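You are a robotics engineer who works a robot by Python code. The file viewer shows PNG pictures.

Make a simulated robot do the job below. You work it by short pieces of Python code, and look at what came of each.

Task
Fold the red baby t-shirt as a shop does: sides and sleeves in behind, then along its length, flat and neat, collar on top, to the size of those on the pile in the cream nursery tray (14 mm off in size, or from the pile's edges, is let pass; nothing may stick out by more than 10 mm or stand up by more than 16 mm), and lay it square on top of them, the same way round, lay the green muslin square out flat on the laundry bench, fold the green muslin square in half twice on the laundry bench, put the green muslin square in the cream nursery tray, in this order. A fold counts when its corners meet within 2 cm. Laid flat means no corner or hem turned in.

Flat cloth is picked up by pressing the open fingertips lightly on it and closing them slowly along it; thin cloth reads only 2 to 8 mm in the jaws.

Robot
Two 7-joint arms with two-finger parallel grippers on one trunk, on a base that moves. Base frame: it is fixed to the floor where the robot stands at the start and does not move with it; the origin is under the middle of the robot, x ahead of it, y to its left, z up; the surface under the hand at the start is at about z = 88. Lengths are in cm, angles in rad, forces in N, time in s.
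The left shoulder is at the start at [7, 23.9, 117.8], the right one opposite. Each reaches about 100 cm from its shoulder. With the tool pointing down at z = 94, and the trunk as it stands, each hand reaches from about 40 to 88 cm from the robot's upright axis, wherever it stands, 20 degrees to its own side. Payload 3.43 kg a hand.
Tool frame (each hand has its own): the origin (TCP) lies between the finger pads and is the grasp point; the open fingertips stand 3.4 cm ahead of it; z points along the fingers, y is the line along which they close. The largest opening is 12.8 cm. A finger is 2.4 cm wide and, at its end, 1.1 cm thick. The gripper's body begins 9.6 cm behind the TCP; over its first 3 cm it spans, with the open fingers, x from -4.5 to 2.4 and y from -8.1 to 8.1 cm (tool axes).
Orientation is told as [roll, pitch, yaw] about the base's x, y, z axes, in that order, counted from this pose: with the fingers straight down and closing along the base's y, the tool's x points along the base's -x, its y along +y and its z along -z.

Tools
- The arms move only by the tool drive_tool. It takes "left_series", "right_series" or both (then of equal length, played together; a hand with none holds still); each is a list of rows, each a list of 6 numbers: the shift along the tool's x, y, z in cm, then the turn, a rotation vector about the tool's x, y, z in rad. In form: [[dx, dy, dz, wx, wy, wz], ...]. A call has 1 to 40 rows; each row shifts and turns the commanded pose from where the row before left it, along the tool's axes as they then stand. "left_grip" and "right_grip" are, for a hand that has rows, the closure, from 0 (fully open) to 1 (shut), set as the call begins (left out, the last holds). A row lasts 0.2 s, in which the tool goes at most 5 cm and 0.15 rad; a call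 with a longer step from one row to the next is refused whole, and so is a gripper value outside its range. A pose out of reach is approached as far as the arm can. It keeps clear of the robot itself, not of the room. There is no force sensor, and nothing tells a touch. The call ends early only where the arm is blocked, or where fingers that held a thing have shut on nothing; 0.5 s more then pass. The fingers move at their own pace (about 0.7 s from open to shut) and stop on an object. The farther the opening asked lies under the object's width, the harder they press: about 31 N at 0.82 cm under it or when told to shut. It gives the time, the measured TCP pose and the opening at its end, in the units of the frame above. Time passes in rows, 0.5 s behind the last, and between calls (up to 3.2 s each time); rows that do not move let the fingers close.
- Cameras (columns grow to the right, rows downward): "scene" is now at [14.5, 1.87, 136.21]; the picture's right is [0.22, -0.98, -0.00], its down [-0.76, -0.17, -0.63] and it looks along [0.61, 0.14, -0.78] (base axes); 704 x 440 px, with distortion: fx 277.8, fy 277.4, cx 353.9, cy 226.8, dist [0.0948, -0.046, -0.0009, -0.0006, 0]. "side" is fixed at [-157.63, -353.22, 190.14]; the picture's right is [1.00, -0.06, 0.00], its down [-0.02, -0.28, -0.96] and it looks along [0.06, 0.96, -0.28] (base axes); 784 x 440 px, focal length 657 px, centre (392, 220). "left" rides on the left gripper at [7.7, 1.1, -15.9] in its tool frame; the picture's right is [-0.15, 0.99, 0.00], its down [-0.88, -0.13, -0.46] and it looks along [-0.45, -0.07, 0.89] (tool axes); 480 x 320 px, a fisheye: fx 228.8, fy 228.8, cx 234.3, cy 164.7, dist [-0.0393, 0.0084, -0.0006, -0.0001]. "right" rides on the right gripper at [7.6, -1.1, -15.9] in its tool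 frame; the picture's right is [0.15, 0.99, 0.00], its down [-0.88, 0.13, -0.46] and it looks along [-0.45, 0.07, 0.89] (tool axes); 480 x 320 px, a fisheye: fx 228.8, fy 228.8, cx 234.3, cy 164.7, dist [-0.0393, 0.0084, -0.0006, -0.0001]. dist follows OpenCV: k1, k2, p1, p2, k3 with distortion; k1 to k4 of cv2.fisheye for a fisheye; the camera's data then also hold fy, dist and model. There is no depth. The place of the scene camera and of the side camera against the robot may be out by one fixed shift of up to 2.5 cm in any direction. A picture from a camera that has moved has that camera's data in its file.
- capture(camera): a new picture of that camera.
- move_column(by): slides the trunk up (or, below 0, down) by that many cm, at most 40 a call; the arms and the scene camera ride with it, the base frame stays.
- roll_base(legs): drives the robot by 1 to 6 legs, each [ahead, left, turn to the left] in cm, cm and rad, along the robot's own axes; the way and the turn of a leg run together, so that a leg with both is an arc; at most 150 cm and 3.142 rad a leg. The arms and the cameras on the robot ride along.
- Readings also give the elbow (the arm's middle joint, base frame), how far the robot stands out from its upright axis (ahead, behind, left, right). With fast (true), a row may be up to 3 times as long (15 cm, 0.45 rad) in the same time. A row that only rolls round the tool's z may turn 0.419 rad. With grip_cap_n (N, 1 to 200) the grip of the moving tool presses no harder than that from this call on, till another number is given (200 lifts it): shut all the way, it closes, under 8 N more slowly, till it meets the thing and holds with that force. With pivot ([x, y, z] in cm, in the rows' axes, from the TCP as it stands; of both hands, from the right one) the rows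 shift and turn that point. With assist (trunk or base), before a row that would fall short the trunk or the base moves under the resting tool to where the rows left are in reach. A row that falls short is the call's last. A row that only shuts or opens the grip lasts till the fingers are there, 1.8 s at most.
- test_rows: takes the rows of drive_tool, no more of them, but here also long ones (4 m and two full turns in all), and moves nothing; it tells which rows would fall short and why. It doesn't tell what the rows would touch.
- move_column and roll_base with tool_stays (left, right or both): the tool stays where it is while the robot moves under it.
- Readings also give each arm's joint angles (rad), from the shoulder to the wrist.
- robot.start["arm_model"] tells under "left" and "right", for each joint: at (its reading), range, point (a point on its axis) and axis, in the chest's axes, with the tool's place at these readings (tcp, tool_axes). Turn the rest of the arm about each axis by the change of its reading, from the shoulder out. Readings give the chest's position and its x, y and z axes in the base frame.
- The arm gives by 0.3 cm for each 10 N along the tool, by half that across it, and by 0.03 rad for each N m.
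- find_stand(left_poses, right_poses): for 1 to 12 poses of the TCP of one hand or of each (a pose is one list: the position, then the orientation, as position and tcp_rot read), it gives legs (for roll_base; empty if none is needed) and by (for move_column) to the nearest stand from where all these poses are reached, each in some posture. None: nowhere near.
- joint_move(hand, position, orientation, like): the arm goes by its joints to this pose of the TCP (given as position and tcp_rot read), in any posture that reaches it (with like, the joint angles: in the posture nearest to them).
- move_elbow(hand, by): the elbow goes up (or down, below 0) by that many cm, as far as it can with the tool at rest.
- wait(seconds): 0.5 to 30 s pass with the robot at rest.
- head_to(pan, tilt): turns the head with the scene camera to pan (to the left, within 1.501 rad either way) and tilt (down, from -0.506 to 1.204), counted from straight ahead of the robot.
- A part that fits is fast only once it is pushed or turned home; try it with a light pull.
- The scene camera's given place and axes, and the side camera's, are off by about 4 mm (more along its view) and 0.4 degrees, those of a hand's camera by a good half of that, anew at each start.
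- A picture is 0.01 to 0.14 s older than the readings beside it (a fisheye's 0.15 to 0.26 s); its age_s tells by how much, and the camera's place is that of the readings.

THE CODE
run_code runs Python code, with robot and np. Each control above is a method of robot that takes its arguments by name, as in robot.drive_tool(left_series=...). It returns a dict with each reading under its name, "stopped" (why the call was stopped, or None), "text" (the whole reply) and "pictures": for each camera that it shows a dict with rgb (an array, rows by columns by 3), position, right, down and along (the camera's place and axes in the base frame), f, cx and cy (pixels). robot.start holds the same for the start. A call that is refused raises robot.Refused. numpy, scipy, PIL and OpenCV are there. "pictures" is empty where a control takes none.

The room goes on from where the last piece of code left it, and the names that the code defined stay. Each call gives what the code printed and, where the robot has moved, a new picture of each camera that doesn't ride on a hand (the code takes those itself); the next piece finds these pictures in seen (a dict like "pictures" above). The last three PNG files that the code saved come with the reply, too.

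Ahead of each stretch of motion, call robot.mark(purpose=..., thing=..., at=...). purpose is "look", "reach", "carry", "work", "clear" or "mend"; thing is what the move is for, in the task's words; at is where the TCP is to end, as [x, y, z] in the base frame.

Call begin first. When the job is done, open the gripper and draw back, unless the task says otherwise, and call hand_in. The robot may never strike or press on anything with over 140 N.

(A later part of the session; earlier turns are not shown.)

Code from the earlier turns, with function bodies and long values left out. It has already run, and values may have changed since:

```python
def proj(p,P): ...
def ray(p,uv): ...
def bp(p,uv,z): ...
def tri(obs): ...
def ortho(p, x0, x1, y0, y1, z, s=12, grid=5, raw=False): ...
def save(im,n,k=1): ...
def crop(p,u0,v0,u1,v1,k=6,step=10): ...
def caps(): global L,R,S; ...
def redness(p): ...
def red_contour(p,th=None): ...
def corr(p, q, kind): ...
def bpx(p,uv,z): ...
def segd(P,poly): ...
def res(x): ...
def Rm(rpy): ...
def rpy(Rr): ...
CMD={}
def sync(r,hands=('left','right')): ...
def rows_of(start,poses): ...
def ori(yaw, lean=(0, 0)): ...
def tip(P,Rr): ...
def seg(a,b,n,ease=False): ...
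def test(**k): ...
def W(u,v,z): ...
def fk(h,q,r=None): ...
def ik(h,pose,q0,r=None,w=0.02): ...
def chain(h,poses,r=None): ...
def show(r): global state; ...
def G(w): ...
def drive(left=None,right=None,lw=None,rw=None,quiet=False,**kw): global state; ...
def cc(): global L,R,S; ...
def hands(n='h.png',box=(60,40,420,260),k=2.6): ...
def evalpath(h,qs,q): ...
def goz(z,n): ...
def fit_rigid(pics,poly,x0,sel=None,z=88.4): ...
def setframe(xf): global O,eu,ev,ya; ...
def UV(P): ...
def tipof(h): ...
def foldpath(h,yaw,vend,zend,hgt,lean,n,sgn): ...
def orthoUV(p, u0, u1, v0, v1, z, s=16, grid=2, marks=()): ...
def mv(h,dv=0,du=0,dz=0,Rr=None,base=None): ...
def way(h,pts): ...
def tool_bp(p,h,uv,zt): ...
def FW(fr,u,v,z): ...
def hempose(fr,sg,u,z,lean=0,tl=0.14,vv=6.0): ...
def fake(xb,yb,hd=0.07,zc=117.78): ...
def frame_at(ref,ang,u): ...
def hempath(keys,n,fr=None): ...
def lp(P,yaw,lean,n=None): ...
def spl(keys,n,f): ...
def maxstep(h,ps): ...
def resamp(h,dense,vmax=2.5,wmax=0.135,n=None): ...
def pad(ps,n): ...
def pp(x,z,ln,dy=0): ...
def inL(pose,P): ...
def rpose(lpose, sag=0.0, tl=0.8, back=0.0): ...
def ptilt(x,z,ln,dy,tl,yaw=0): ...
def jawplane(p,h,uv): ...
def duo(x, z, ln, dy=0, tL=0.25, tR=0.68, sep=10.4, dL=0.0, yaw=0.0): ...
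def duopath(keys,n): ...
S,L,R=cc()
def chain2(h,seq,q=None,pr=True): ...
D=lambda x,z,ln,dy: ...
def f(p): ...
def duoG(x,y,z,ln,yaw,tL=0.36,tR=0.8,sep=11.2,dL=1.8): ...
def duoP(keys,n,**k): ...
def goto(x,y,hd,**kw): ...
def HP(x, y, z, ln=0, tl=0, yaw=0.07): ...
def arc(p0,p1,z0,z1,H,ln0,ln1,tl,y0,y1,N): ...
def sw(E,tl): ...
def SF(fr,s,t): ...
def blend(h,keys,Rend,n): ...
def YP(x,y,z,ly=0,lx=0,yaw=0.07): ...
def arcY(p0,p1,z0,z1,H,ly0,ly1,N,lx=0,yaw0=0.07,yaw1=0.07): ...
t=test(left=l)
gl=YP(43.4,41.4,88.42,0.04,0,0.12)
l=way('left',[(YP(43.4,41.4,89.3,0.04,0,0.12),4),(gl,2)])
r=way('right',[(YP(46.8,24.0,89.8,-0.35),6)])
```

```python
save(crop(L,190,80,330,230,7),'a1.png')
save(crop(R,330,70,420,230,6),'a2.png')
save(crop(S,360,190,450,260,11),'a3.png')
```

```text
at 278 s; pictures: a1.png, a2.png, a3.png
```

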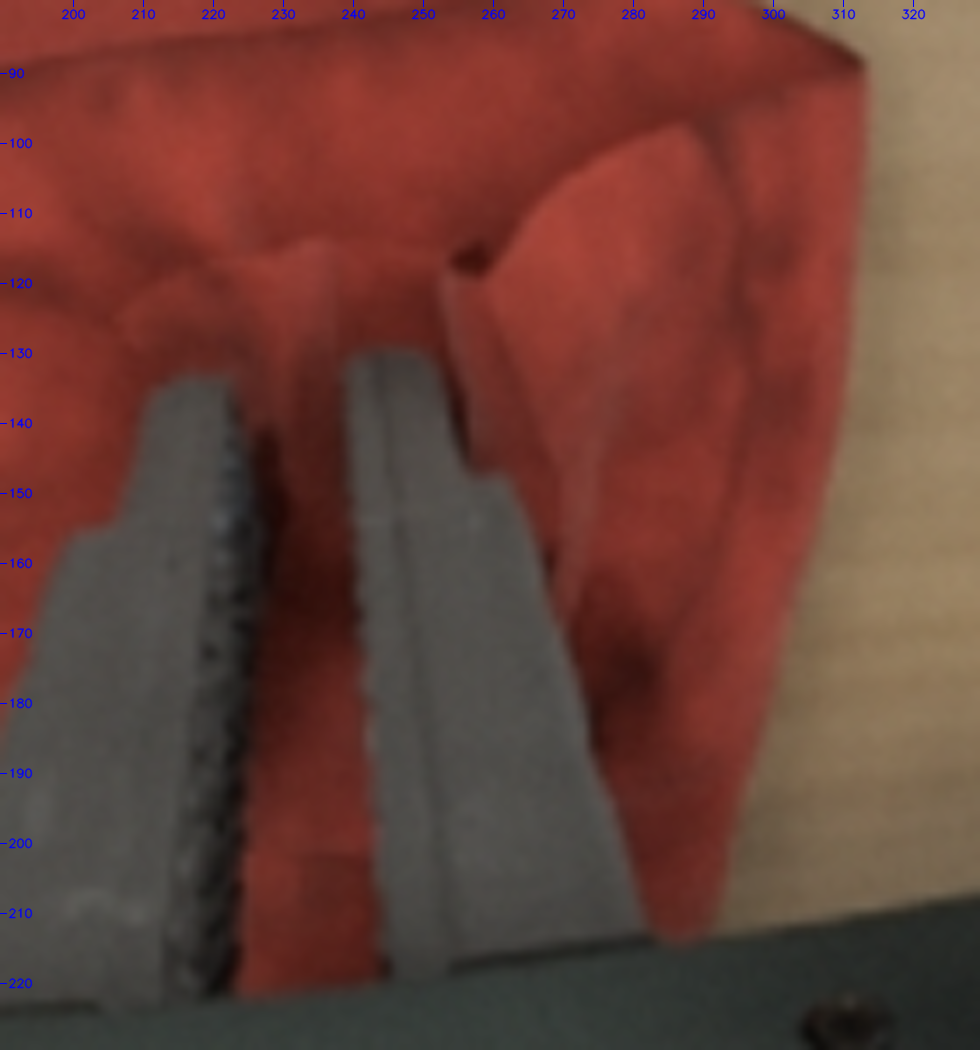

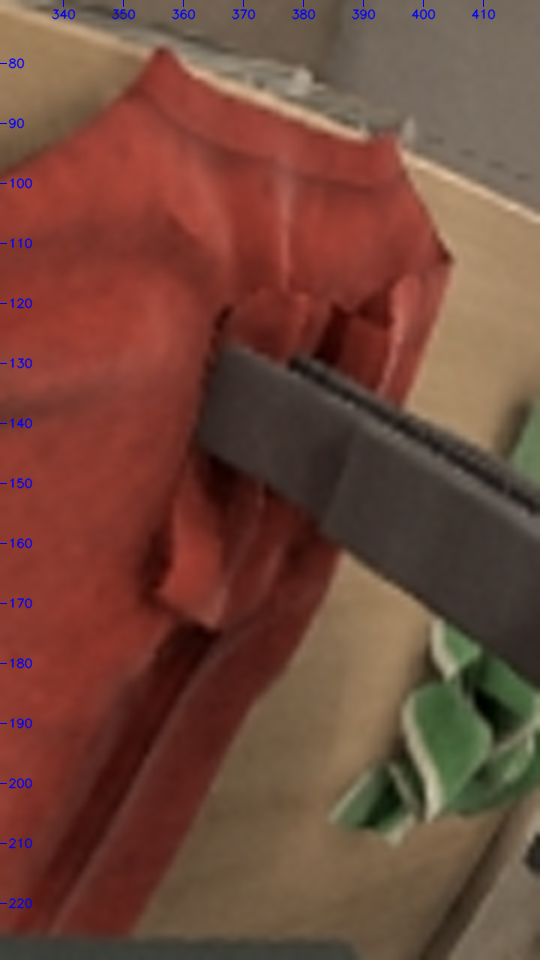

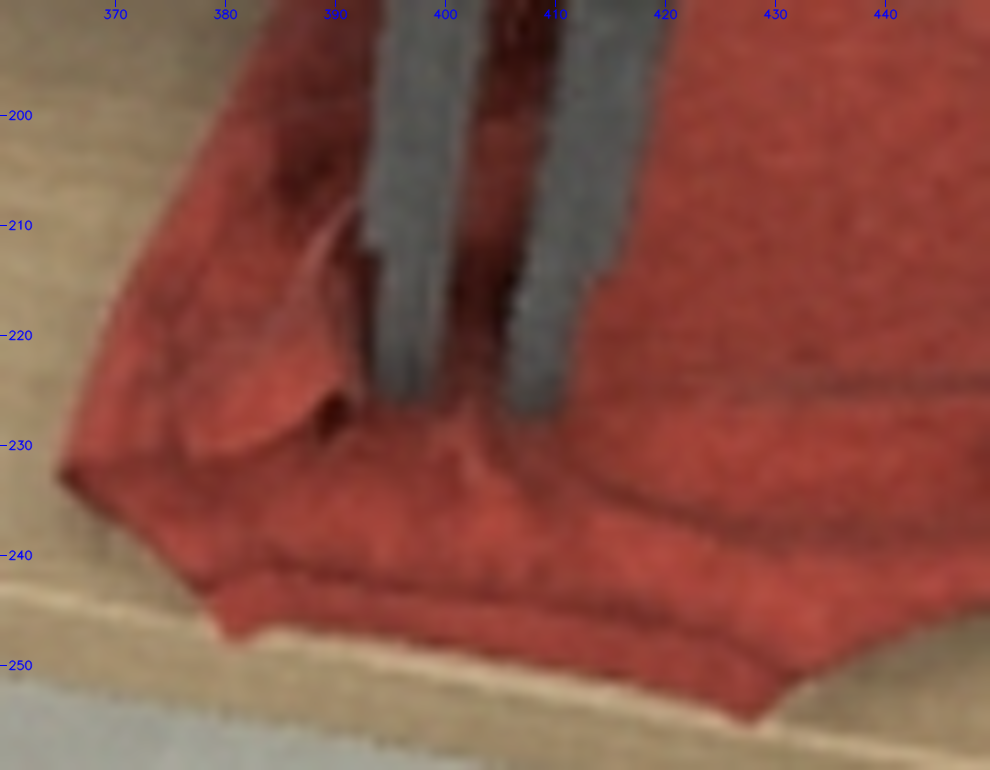

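```python
drive(left=[gl]*5,lw=0,grip_cap_n=7)
l=way('left',[(YP(43.6,41.3,90.0,0,0,0.15),2),(YP(45.0,39.8,90.6,-0.05,0,0.35),3)])
drive(left=l,lw=0,grip_cap_n=12)
cc();hands('h.png',(100,20,420,240),2.5)
save(np.hstack([ortho(p,30,76,16,52,88.6,14) for p in (S,L,R)]),'o.png')
```

```text
t 280.0 stop=None
 left tip [43.31 41.5  88.55] err [-0.09  0.11  0.13] rerr 0.003 w 0.63 q [ 1.68  0.34 -1.76  1.9  -1.53  1.35 -1.56] elb [35.9, 75.3, 121.5]
 right tip [46.15 21.46 89.74] err [-0.06  0.16  0.14] rerr 0.003 w 0.21 q [ 1.78  0.88 -1.92  2.02  1.76 -1.08  1.06] elb [30.7, -15.7, 122.9]
t 282.4 stop=None
 left tip [44.96 40.05 90.59] err [-0.04  0.26 -0.01] rerr 0.004 w 0.53 q [ 1.72  0.24 -1.76  1.77 -1.45  1.44 -1.37] elb [36.9, 71.3, 123.3]
 right tip [46.16 21.43 89.74] err [-0.05  0.13  0.14] rerr 0.004 w 0.21 q [ 1.78  0.88 -1.92  2.02  1.76 -1.09  1.06] elb [30.7, -15.7, 122.9]
at 282 s; pictures: scene, side, h.png, o.png
```

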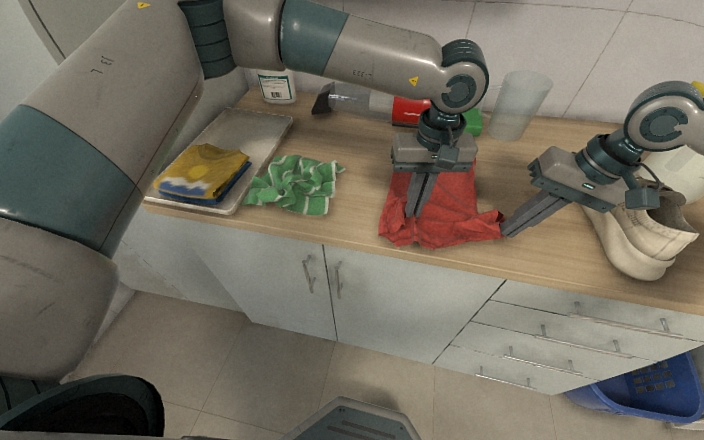

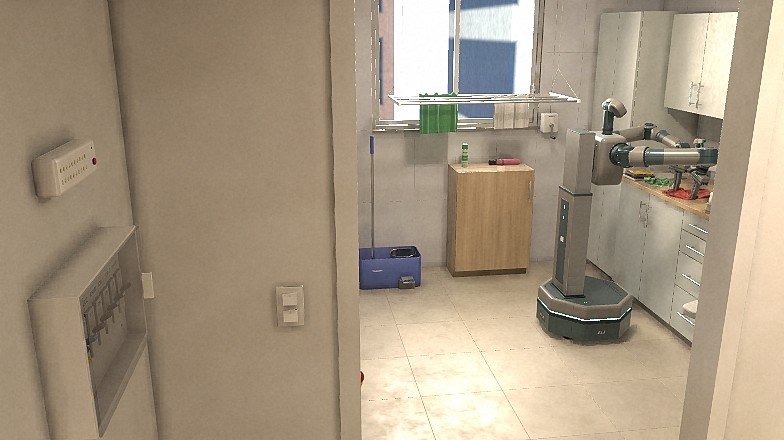

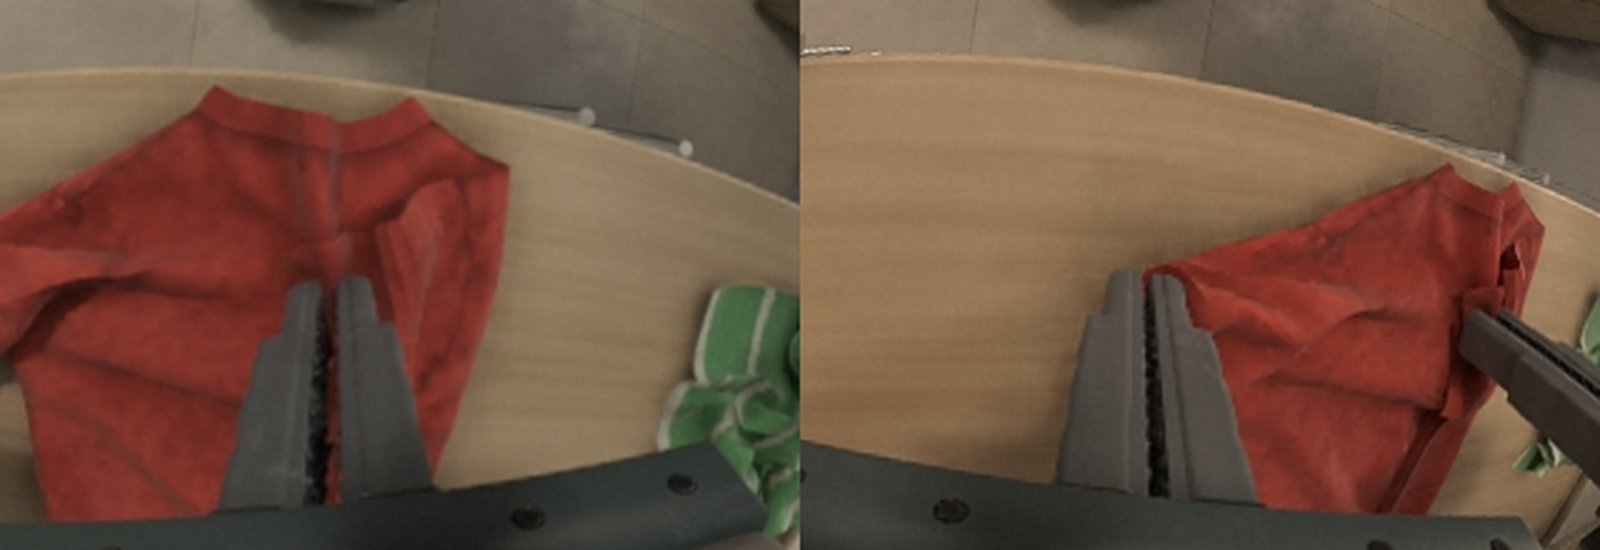

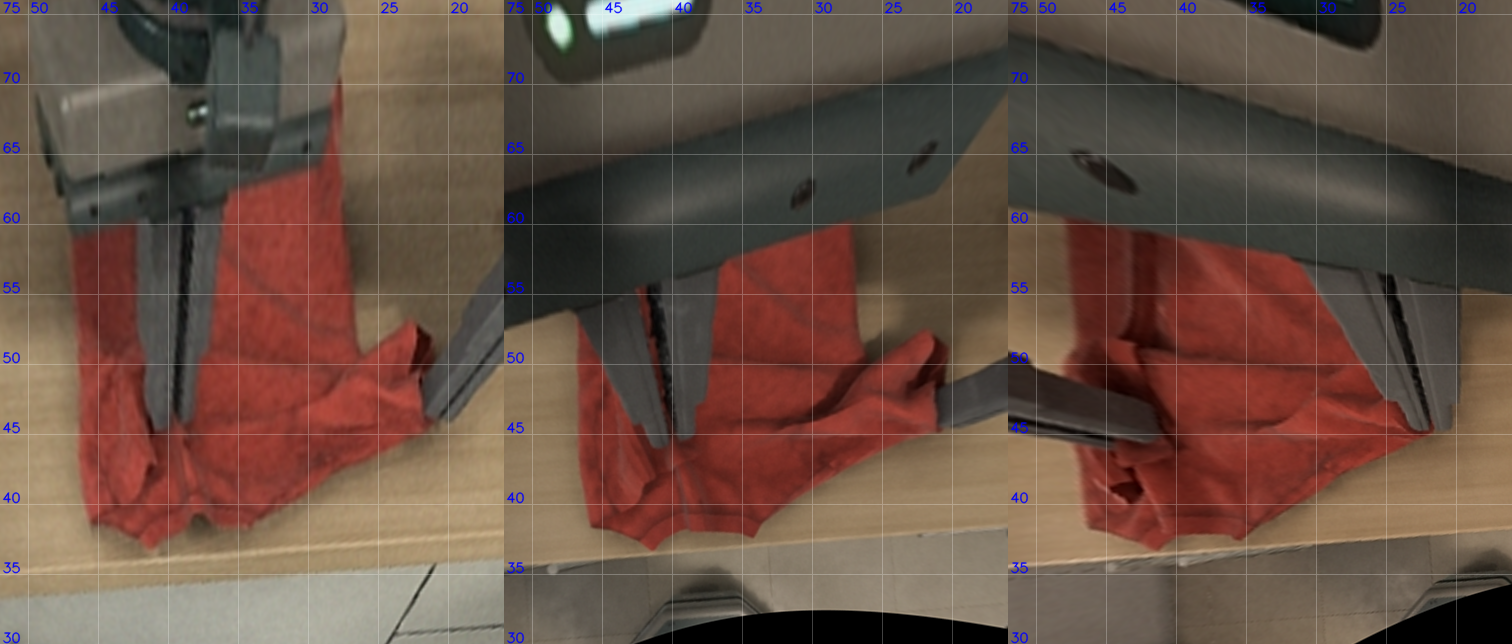

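```python
gl=YP(44.6,40.6,88.4,0.0,0,0.15)
drive(left=way('left',[(YP(44.6,40.6,89.2,0,0,0.15),2),(gl,2)]),right=way('right',[(YP(47.4,21.6,89.6,-0.3),4)]),quiet=True)
drive(left=[gl]*2,lw=4.4,quiet=True)
drive(left=way('left',[(YP(44.6,40.6,90.5,0,0,0.2),1),(YP(43.5,41,94,0,0,0.6),3)]))
cc();hands('h.png',(100,20,420,240),2.5)
save(np.hstack([ortho(p,30,76,16,52,88.6,14) for p in (S,L,R)]),'o.png')
```

```text
t 285.9 stop=None
 left tip [43.47 41.27 93.94] err [-0.03  0.27 -0.06] rerr 0.002 w 4.42 q [ 1.77  0.31 -1.73  1.87 -1.42  1.42 -1.09] elb [35.7, 74.1, 125.7]
 right tip [47.35 21.7  89.71] err [-0.06  0.1   0.11] rerr 0.004 w 0.21 q [ 1.78  0.86 -1.91  1.98  1.77 -1.09  1.04] elb [31.3, -15.1, 122.9]
at 286 s; pictures: scene, side, h.png, o.png
```

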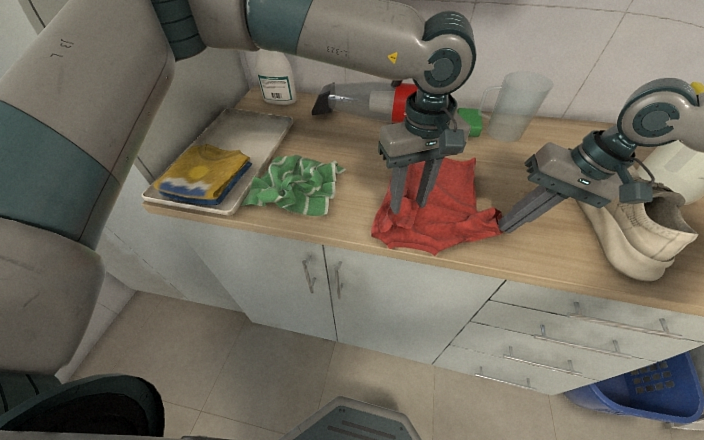

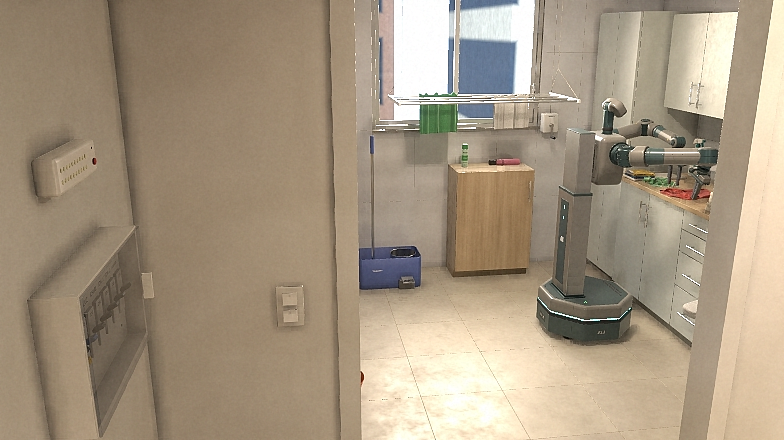

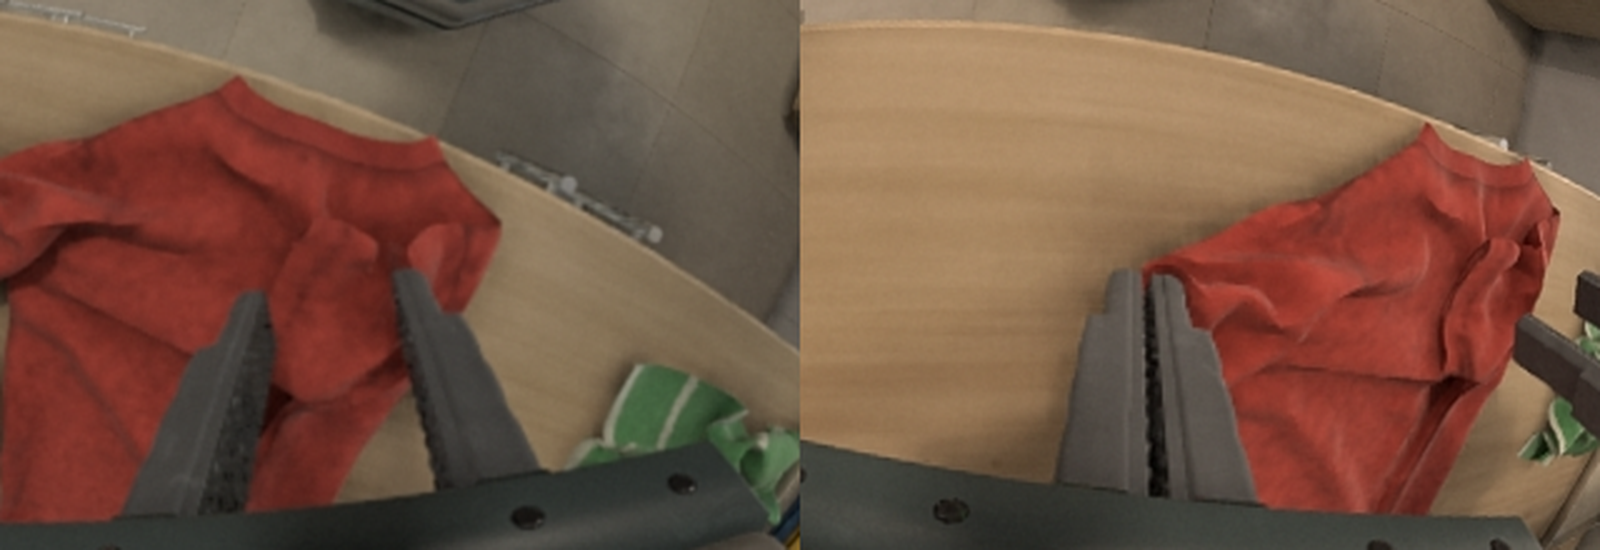

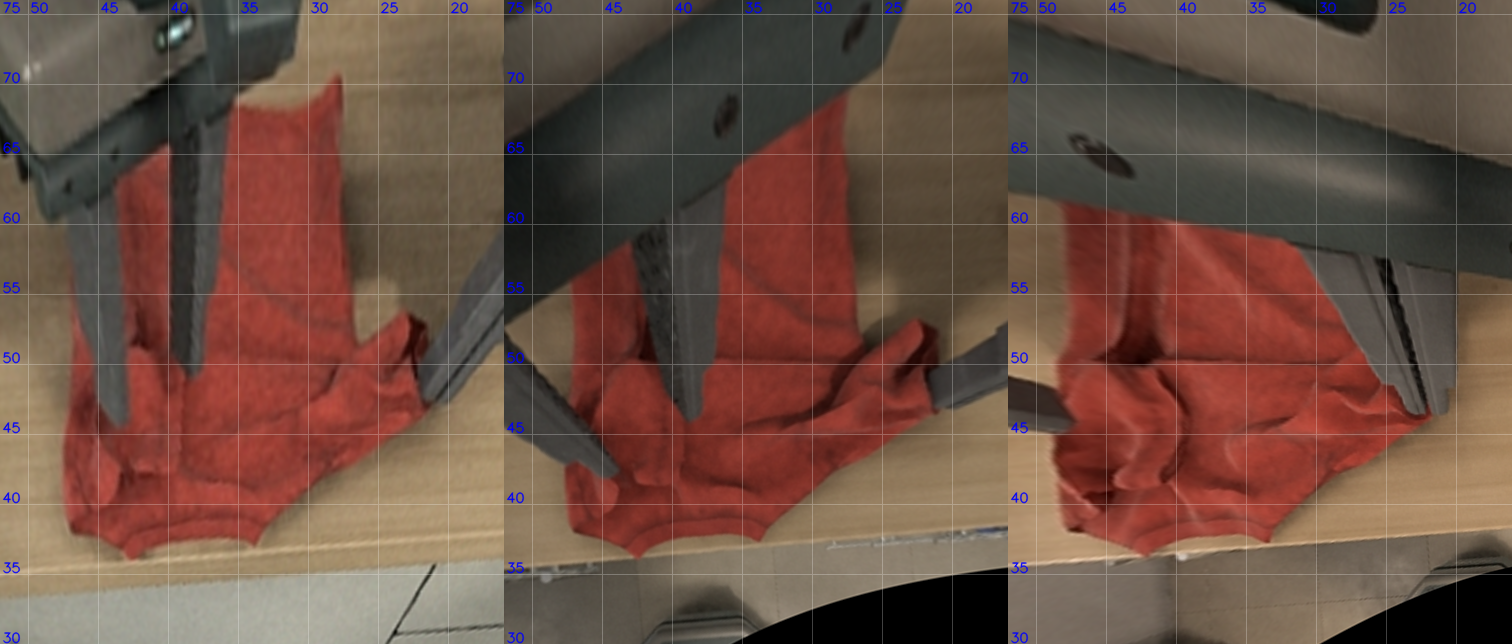

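```python
save(crop(L,150,40,320,210,6),'a1.png')
save(crop(R,290,55,420,215,6),'a2.png')
save(crop(S,362,165,512,262,8),'a3.png')
```

```text
at 286 s; pictures: a1.png, a2.png, a3.png
```

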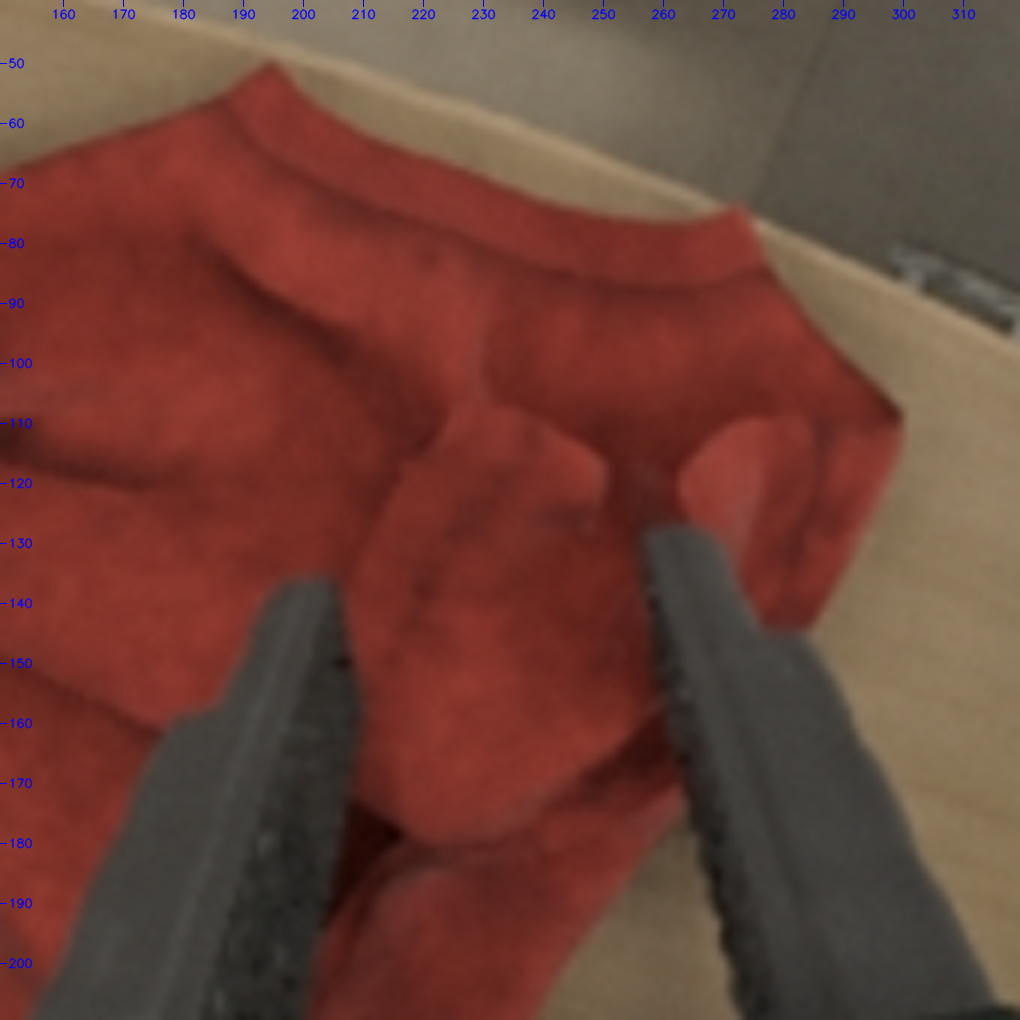

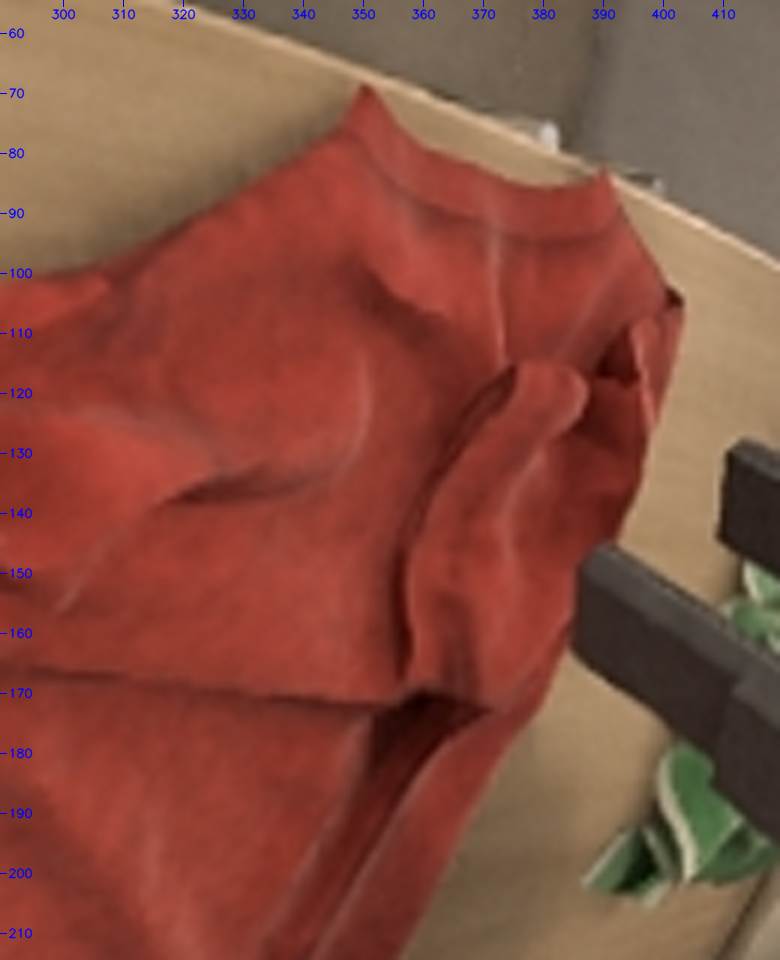

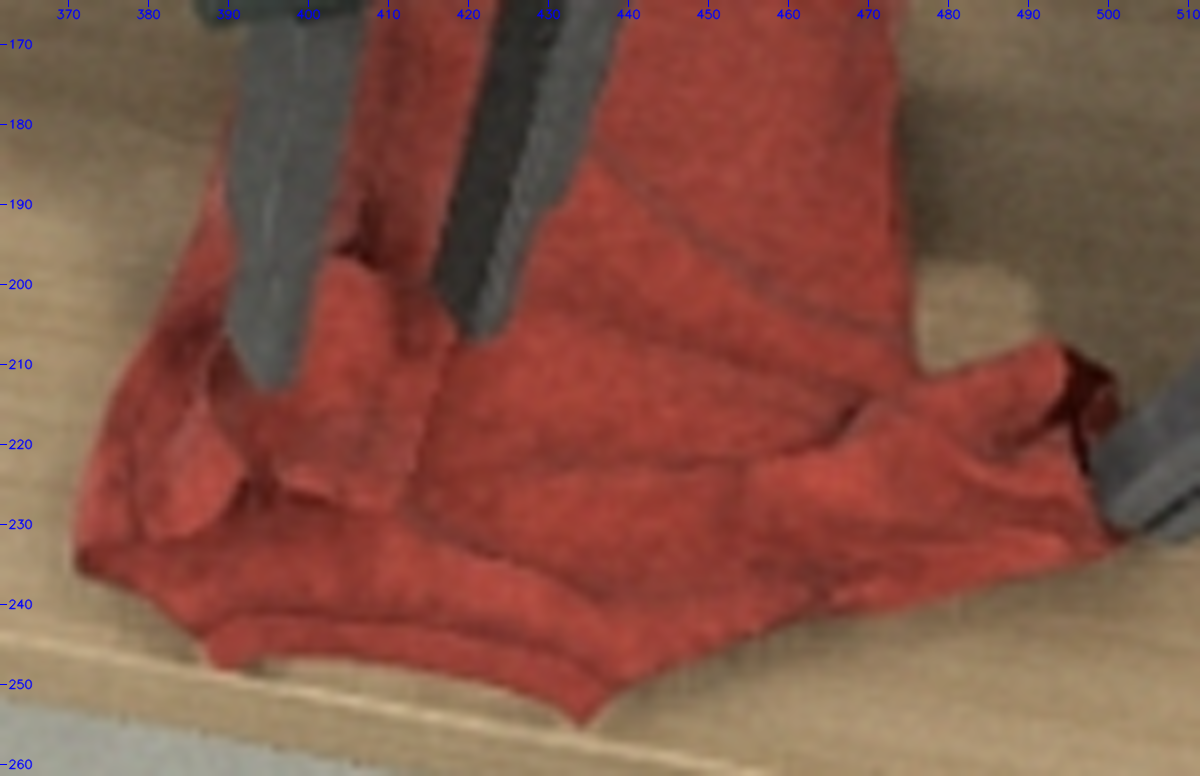

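```python
yw=0.92;dd=np.array([np.sin(yw),-np.cos(yw)]);c0=np.array([38.9,43.0])+dd*(4.6+1.1)/2;print(dd,c0,c0+dd*2.85)
g0=YP(*c0,88.28,0.04,0,yw)
robot.mark(purpose='mend',thing='red baby t-shirt',at=[float(v) for v in g0[0]])
drive(left=way('left',[(YP(*c0,90.5,0.04,0,yw),3),(g0,2)]),right=way('right',[(YP(47.0,23.6,89.8,-0.4),5)]),lw=4.6)
drive(left=way('left',[(YP(*(c0+0.8*dd),88.28,0.03,0,yw),2)]),lw=7.6,quiet=True)
cc();hands('h.png',(60,20,420,240),2.2)
save(np.hstack([ortho(p,30,76,16,52,88.6,14) for p in (S,L,R)]),'o.png')
```

```text
[ 0.796 -0.606] [41.167 41.273] [43.435 39.547]
t 287.4 stop=None
 left tip [41.13 41.52 88.46] err [-0.05  0.25  0.18] rerr 0.004 w 4.42 q [ 1.7   0.34 -1.79  1.98 -1.57  1.33 -0.66] elb [35.8, 75.2, 122.6]
 right tip [46.9  23.69 89.9 ] err [-0.1   0.1   0.11] rerr 0.004 w 0.21 q [ 1.75  0.88 -1.89  1.98  1.81 -1.01  1.01] elb [31.0, -15.5, 122.1]
at 288 s; pictures: scene, side, h.png, o.png
```

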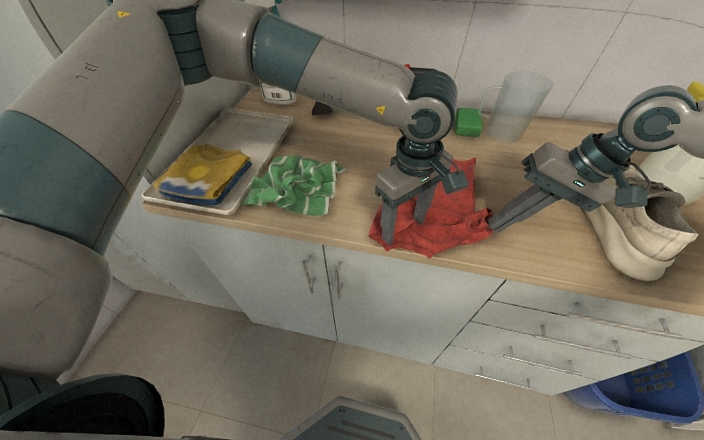

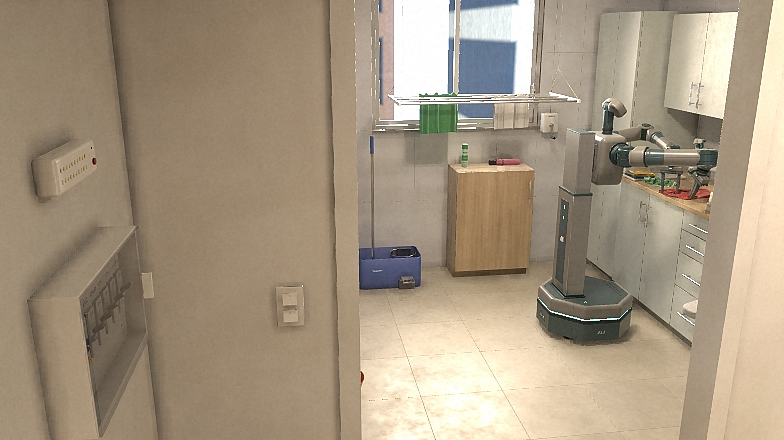

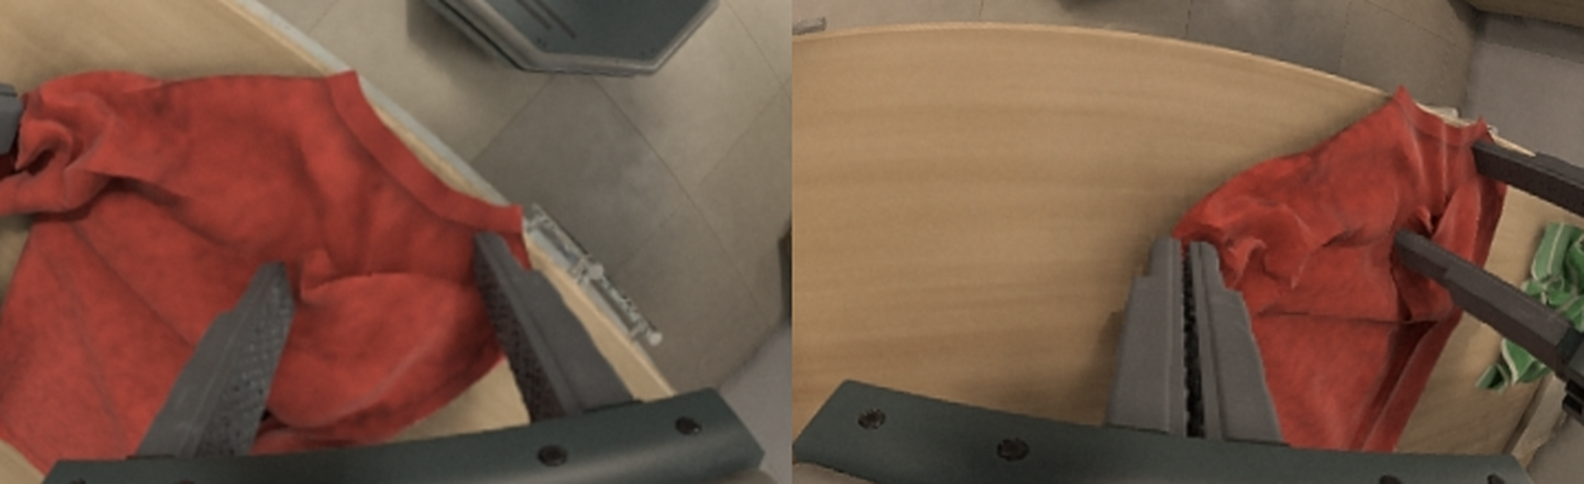

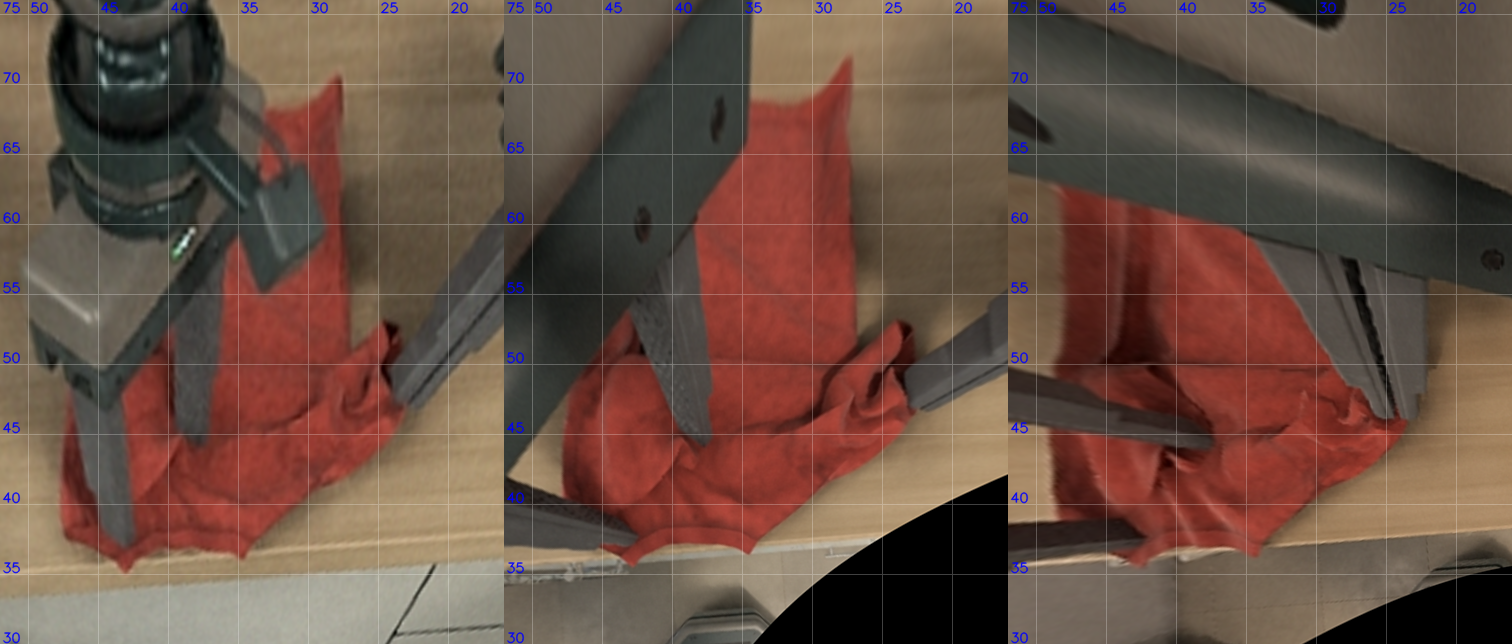

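```python
c1=c0+1.9*dd
drive(left=way('left',[(YP(*c1,88.28,0.02,0,yw),2)]),lw=11.4,quiet=True)
drive(left=way('left',[(YP(*c1,90.5,0.02,0,yw),1),(YP(c1[0]+3,c1[1]+2,95,0.0,0,0.6),3)]))
cc();hands('h.png',(60,20,420,240),2.2)
save(np.hstack([ortho(p,30,76,16,52,88.6,14) for p in (S,L,R)]),'o.png')
```

```text
t 290.4 stop=None
 left tip [45.62 42.35 95.04] err [-0.04  0.23  0.04] rerr 0.005 w 11.41 q [ 1.77  0.33 -1.72  1.8  -1.4   1.45 -1.17] elb [35.5, 74.7, 125.8]
 right tip [46.96 23.7  89.88] err [-0.04  0.11  0.09] rerr 0.005 w 0.21 q [ 1.75  0.88 -1.89  1.98  1.81 -1.01  1.01] elb [31.1, -15.5, 122.2]
at 290 s; pictures: scene, side, h.png, o.png
```

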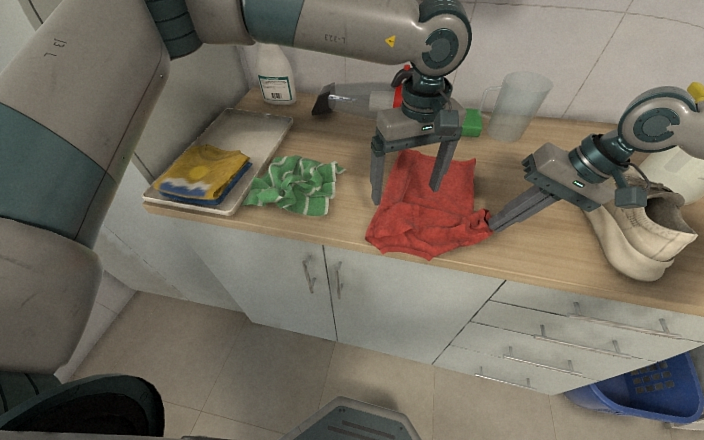

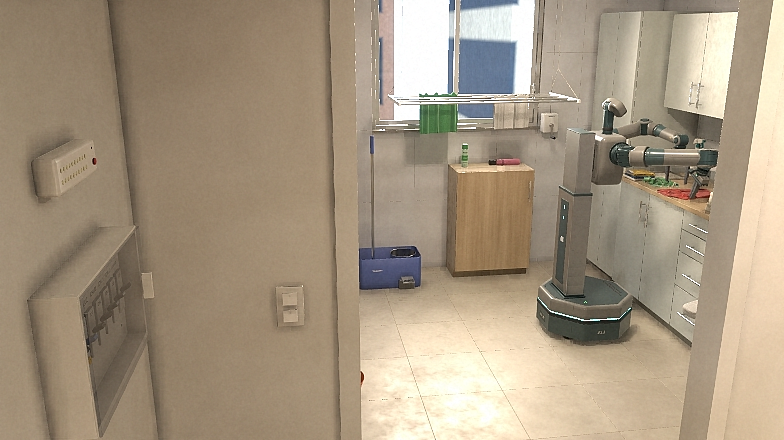

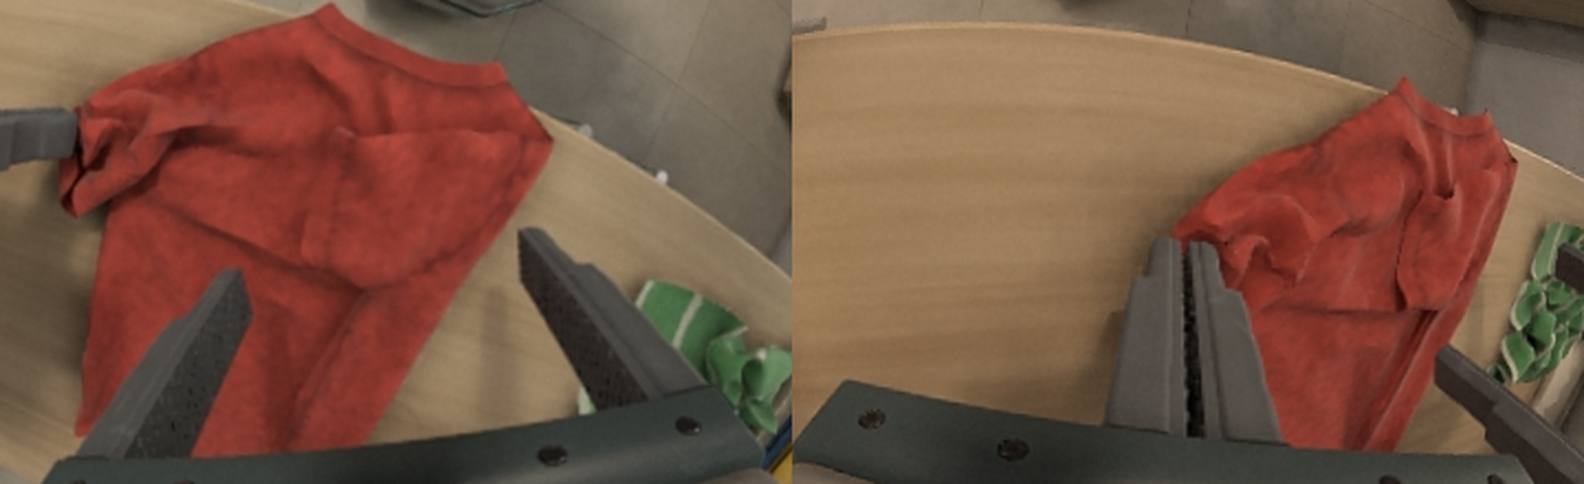

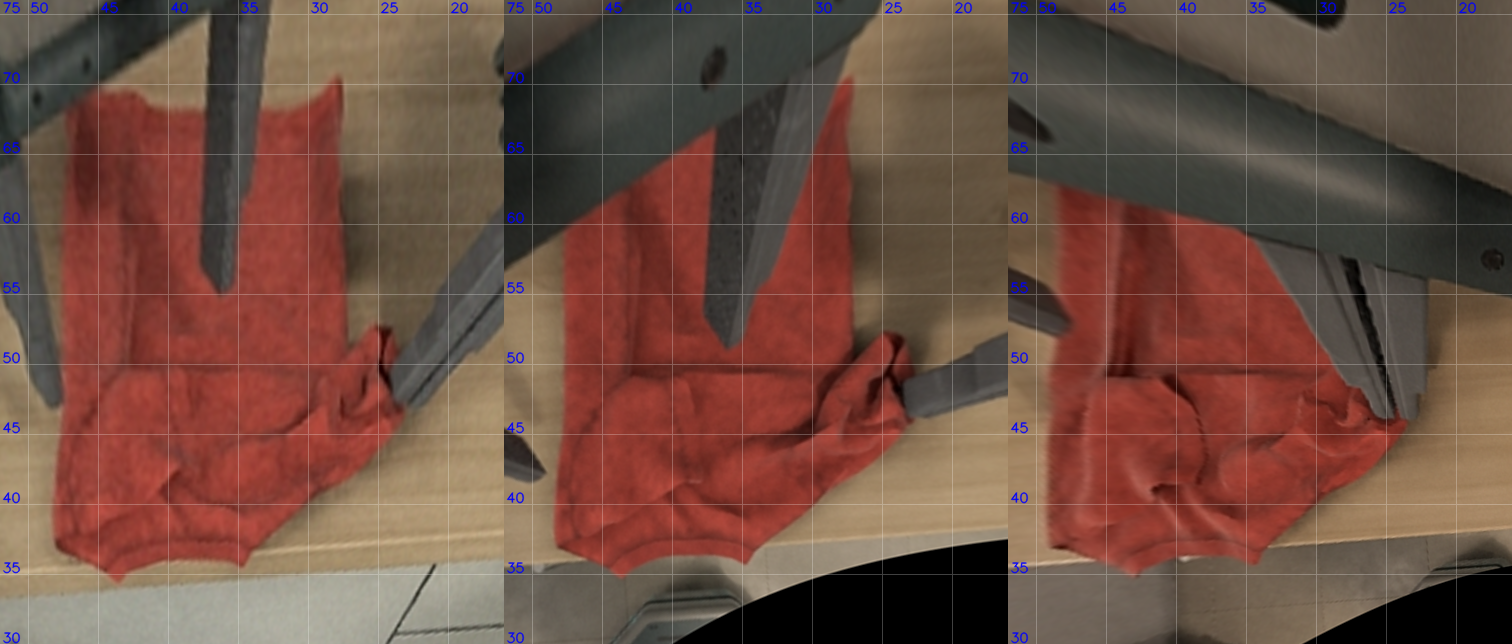

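```python
save(crop(L,170,30,320,170,7),'a1.png')
save(crop(R,310,50,400,175,8),'a2.png')
save(crop(S,360,190,450,262,12),'a3.png')
```

```text
at 290 s; pictures: a1.png, a2.png, a3.png
```

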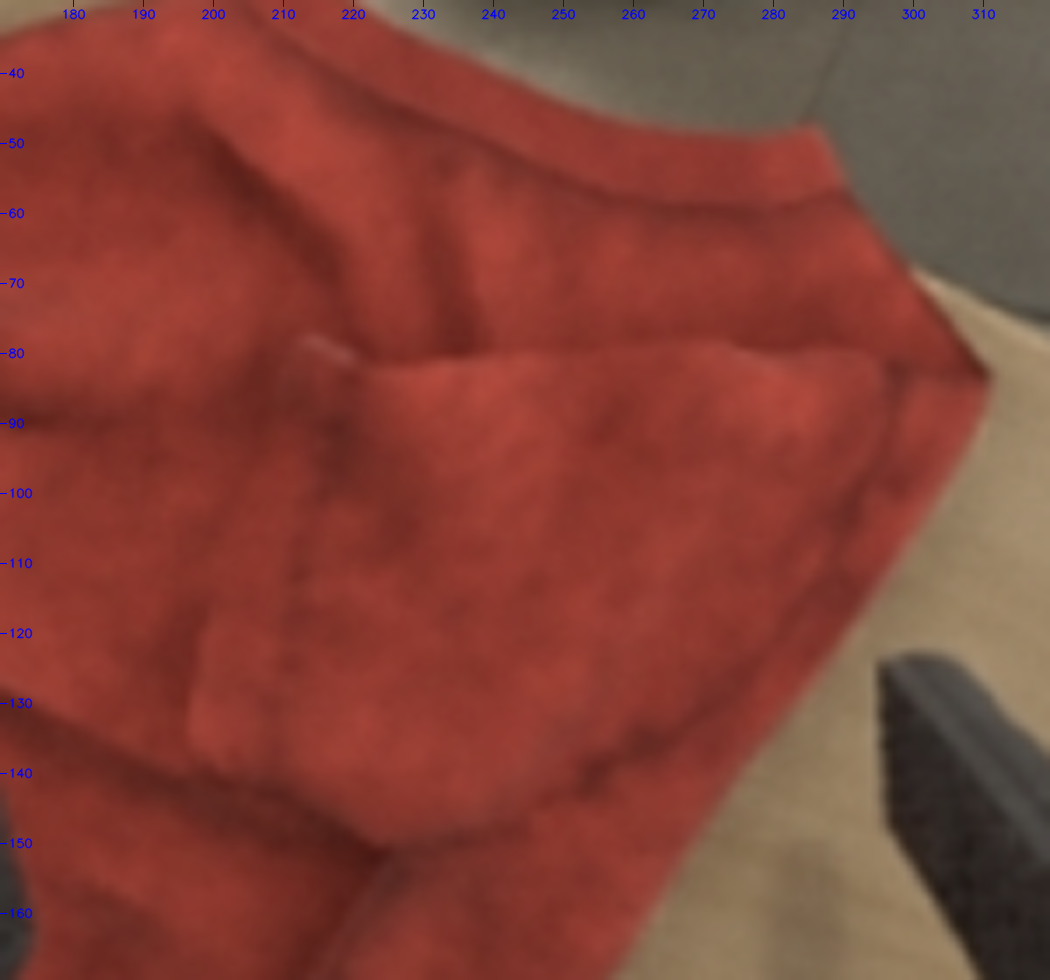

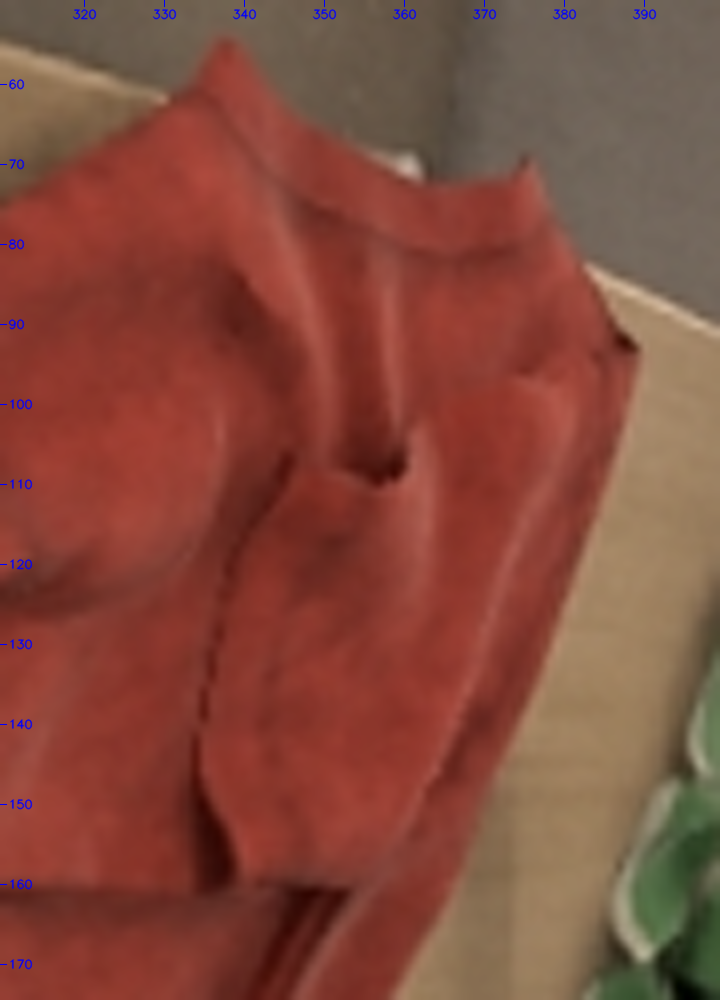

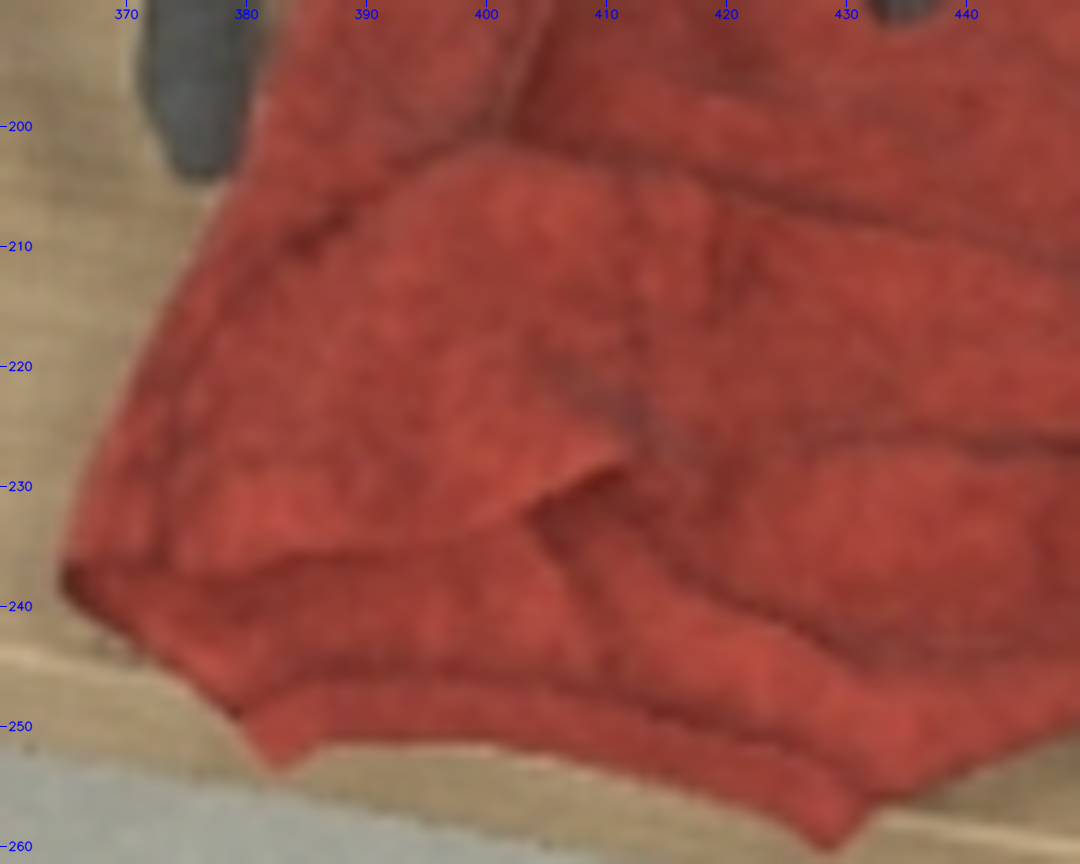

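```python
print(tri([(S,(411,228)),(R,(359,109)),(L,(221,82))]))
gl=YP(42.4,39.5,88.72,0.03,0,0.25)
drive(left=way('left',[(YP(42.4,39.5,91.0,0.03,0,0.25),3),(gl,2)]),lw=3.2)
drive(left=[gl]*8,lw=0,grip_cap_n=7)
drive(left=way('left',[(YP(42.6,39.5,90.8,0.0,0,0.25),2)]),lw=0,grip_cap_n=12)
cc();hands('h.png',(100,20,420,240),2.5)
save(np.hstack([ortho(p,30,76,16,52,88.6,14) for p in (S,L,R)]),'o.png')
```

```text
(array([41.25, 39.13, 90.22]), [array([ 1. , -0.1]), array([-0.6,  1.3]), array([ 2.7, -1.1])])
t 292.0 stop=None
 left tip [42.38 39.73 88.71] err [-0.    0.23 -0.01] rerr 0.005 w 8.62 q [ 1.68  0.3  -1.76  1.9  -1.52  1.36 -1.38] elb [36.5, 73.4, 121.9]
 right tip [46.95 23.71 89.89] err [-0.05  0.12  0.1 ] rerr 0.005 w 0.21 q [ 1.75  0.88 -1.89  1.98  1.81 -1.01  1.01] elb [31.1, -15.5, 122.2]
t 298.8 stop=None
 left tip [42.34 39.68 88.75] err [-0.04  0.19  0.03] rerr 0.005 w 0.89 q [ 1.68  0.3  -1.76  1.9  -1.52  1.36 -1.38] elb [36.5, 73.5, 121.9]
 right tip [46.96 23.71 89.87] err [-0.04  0.12  0.08] rerr 0.004 w 0.21 q [ 1.75  0.88 -1.89  1.98  1.81 -1.01  1.01] elb [31.1, -15.5, 122.2]
t 299.9 stop=None
 left tip [42.58 39.74 90.81] err [-0.01  0.26  0.01] rerr 0.005 w 0.73 q [ 1.71  0.28 -1.74  1.88 -1.48  1.4  -1.39] elb [36.5, 72.9, 123.3]
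 right tip [46.97 23.71 89.87] err [-0.03  0.12  0.08] rerr 0.004 w 0.21 q [ 1.75  0.88 -1.89  1.98  1.81 -1.01  1.01] elb [31.1, -15.5, 122.2]
at 300 s; pictures: scene, side, h.png, o.png
```

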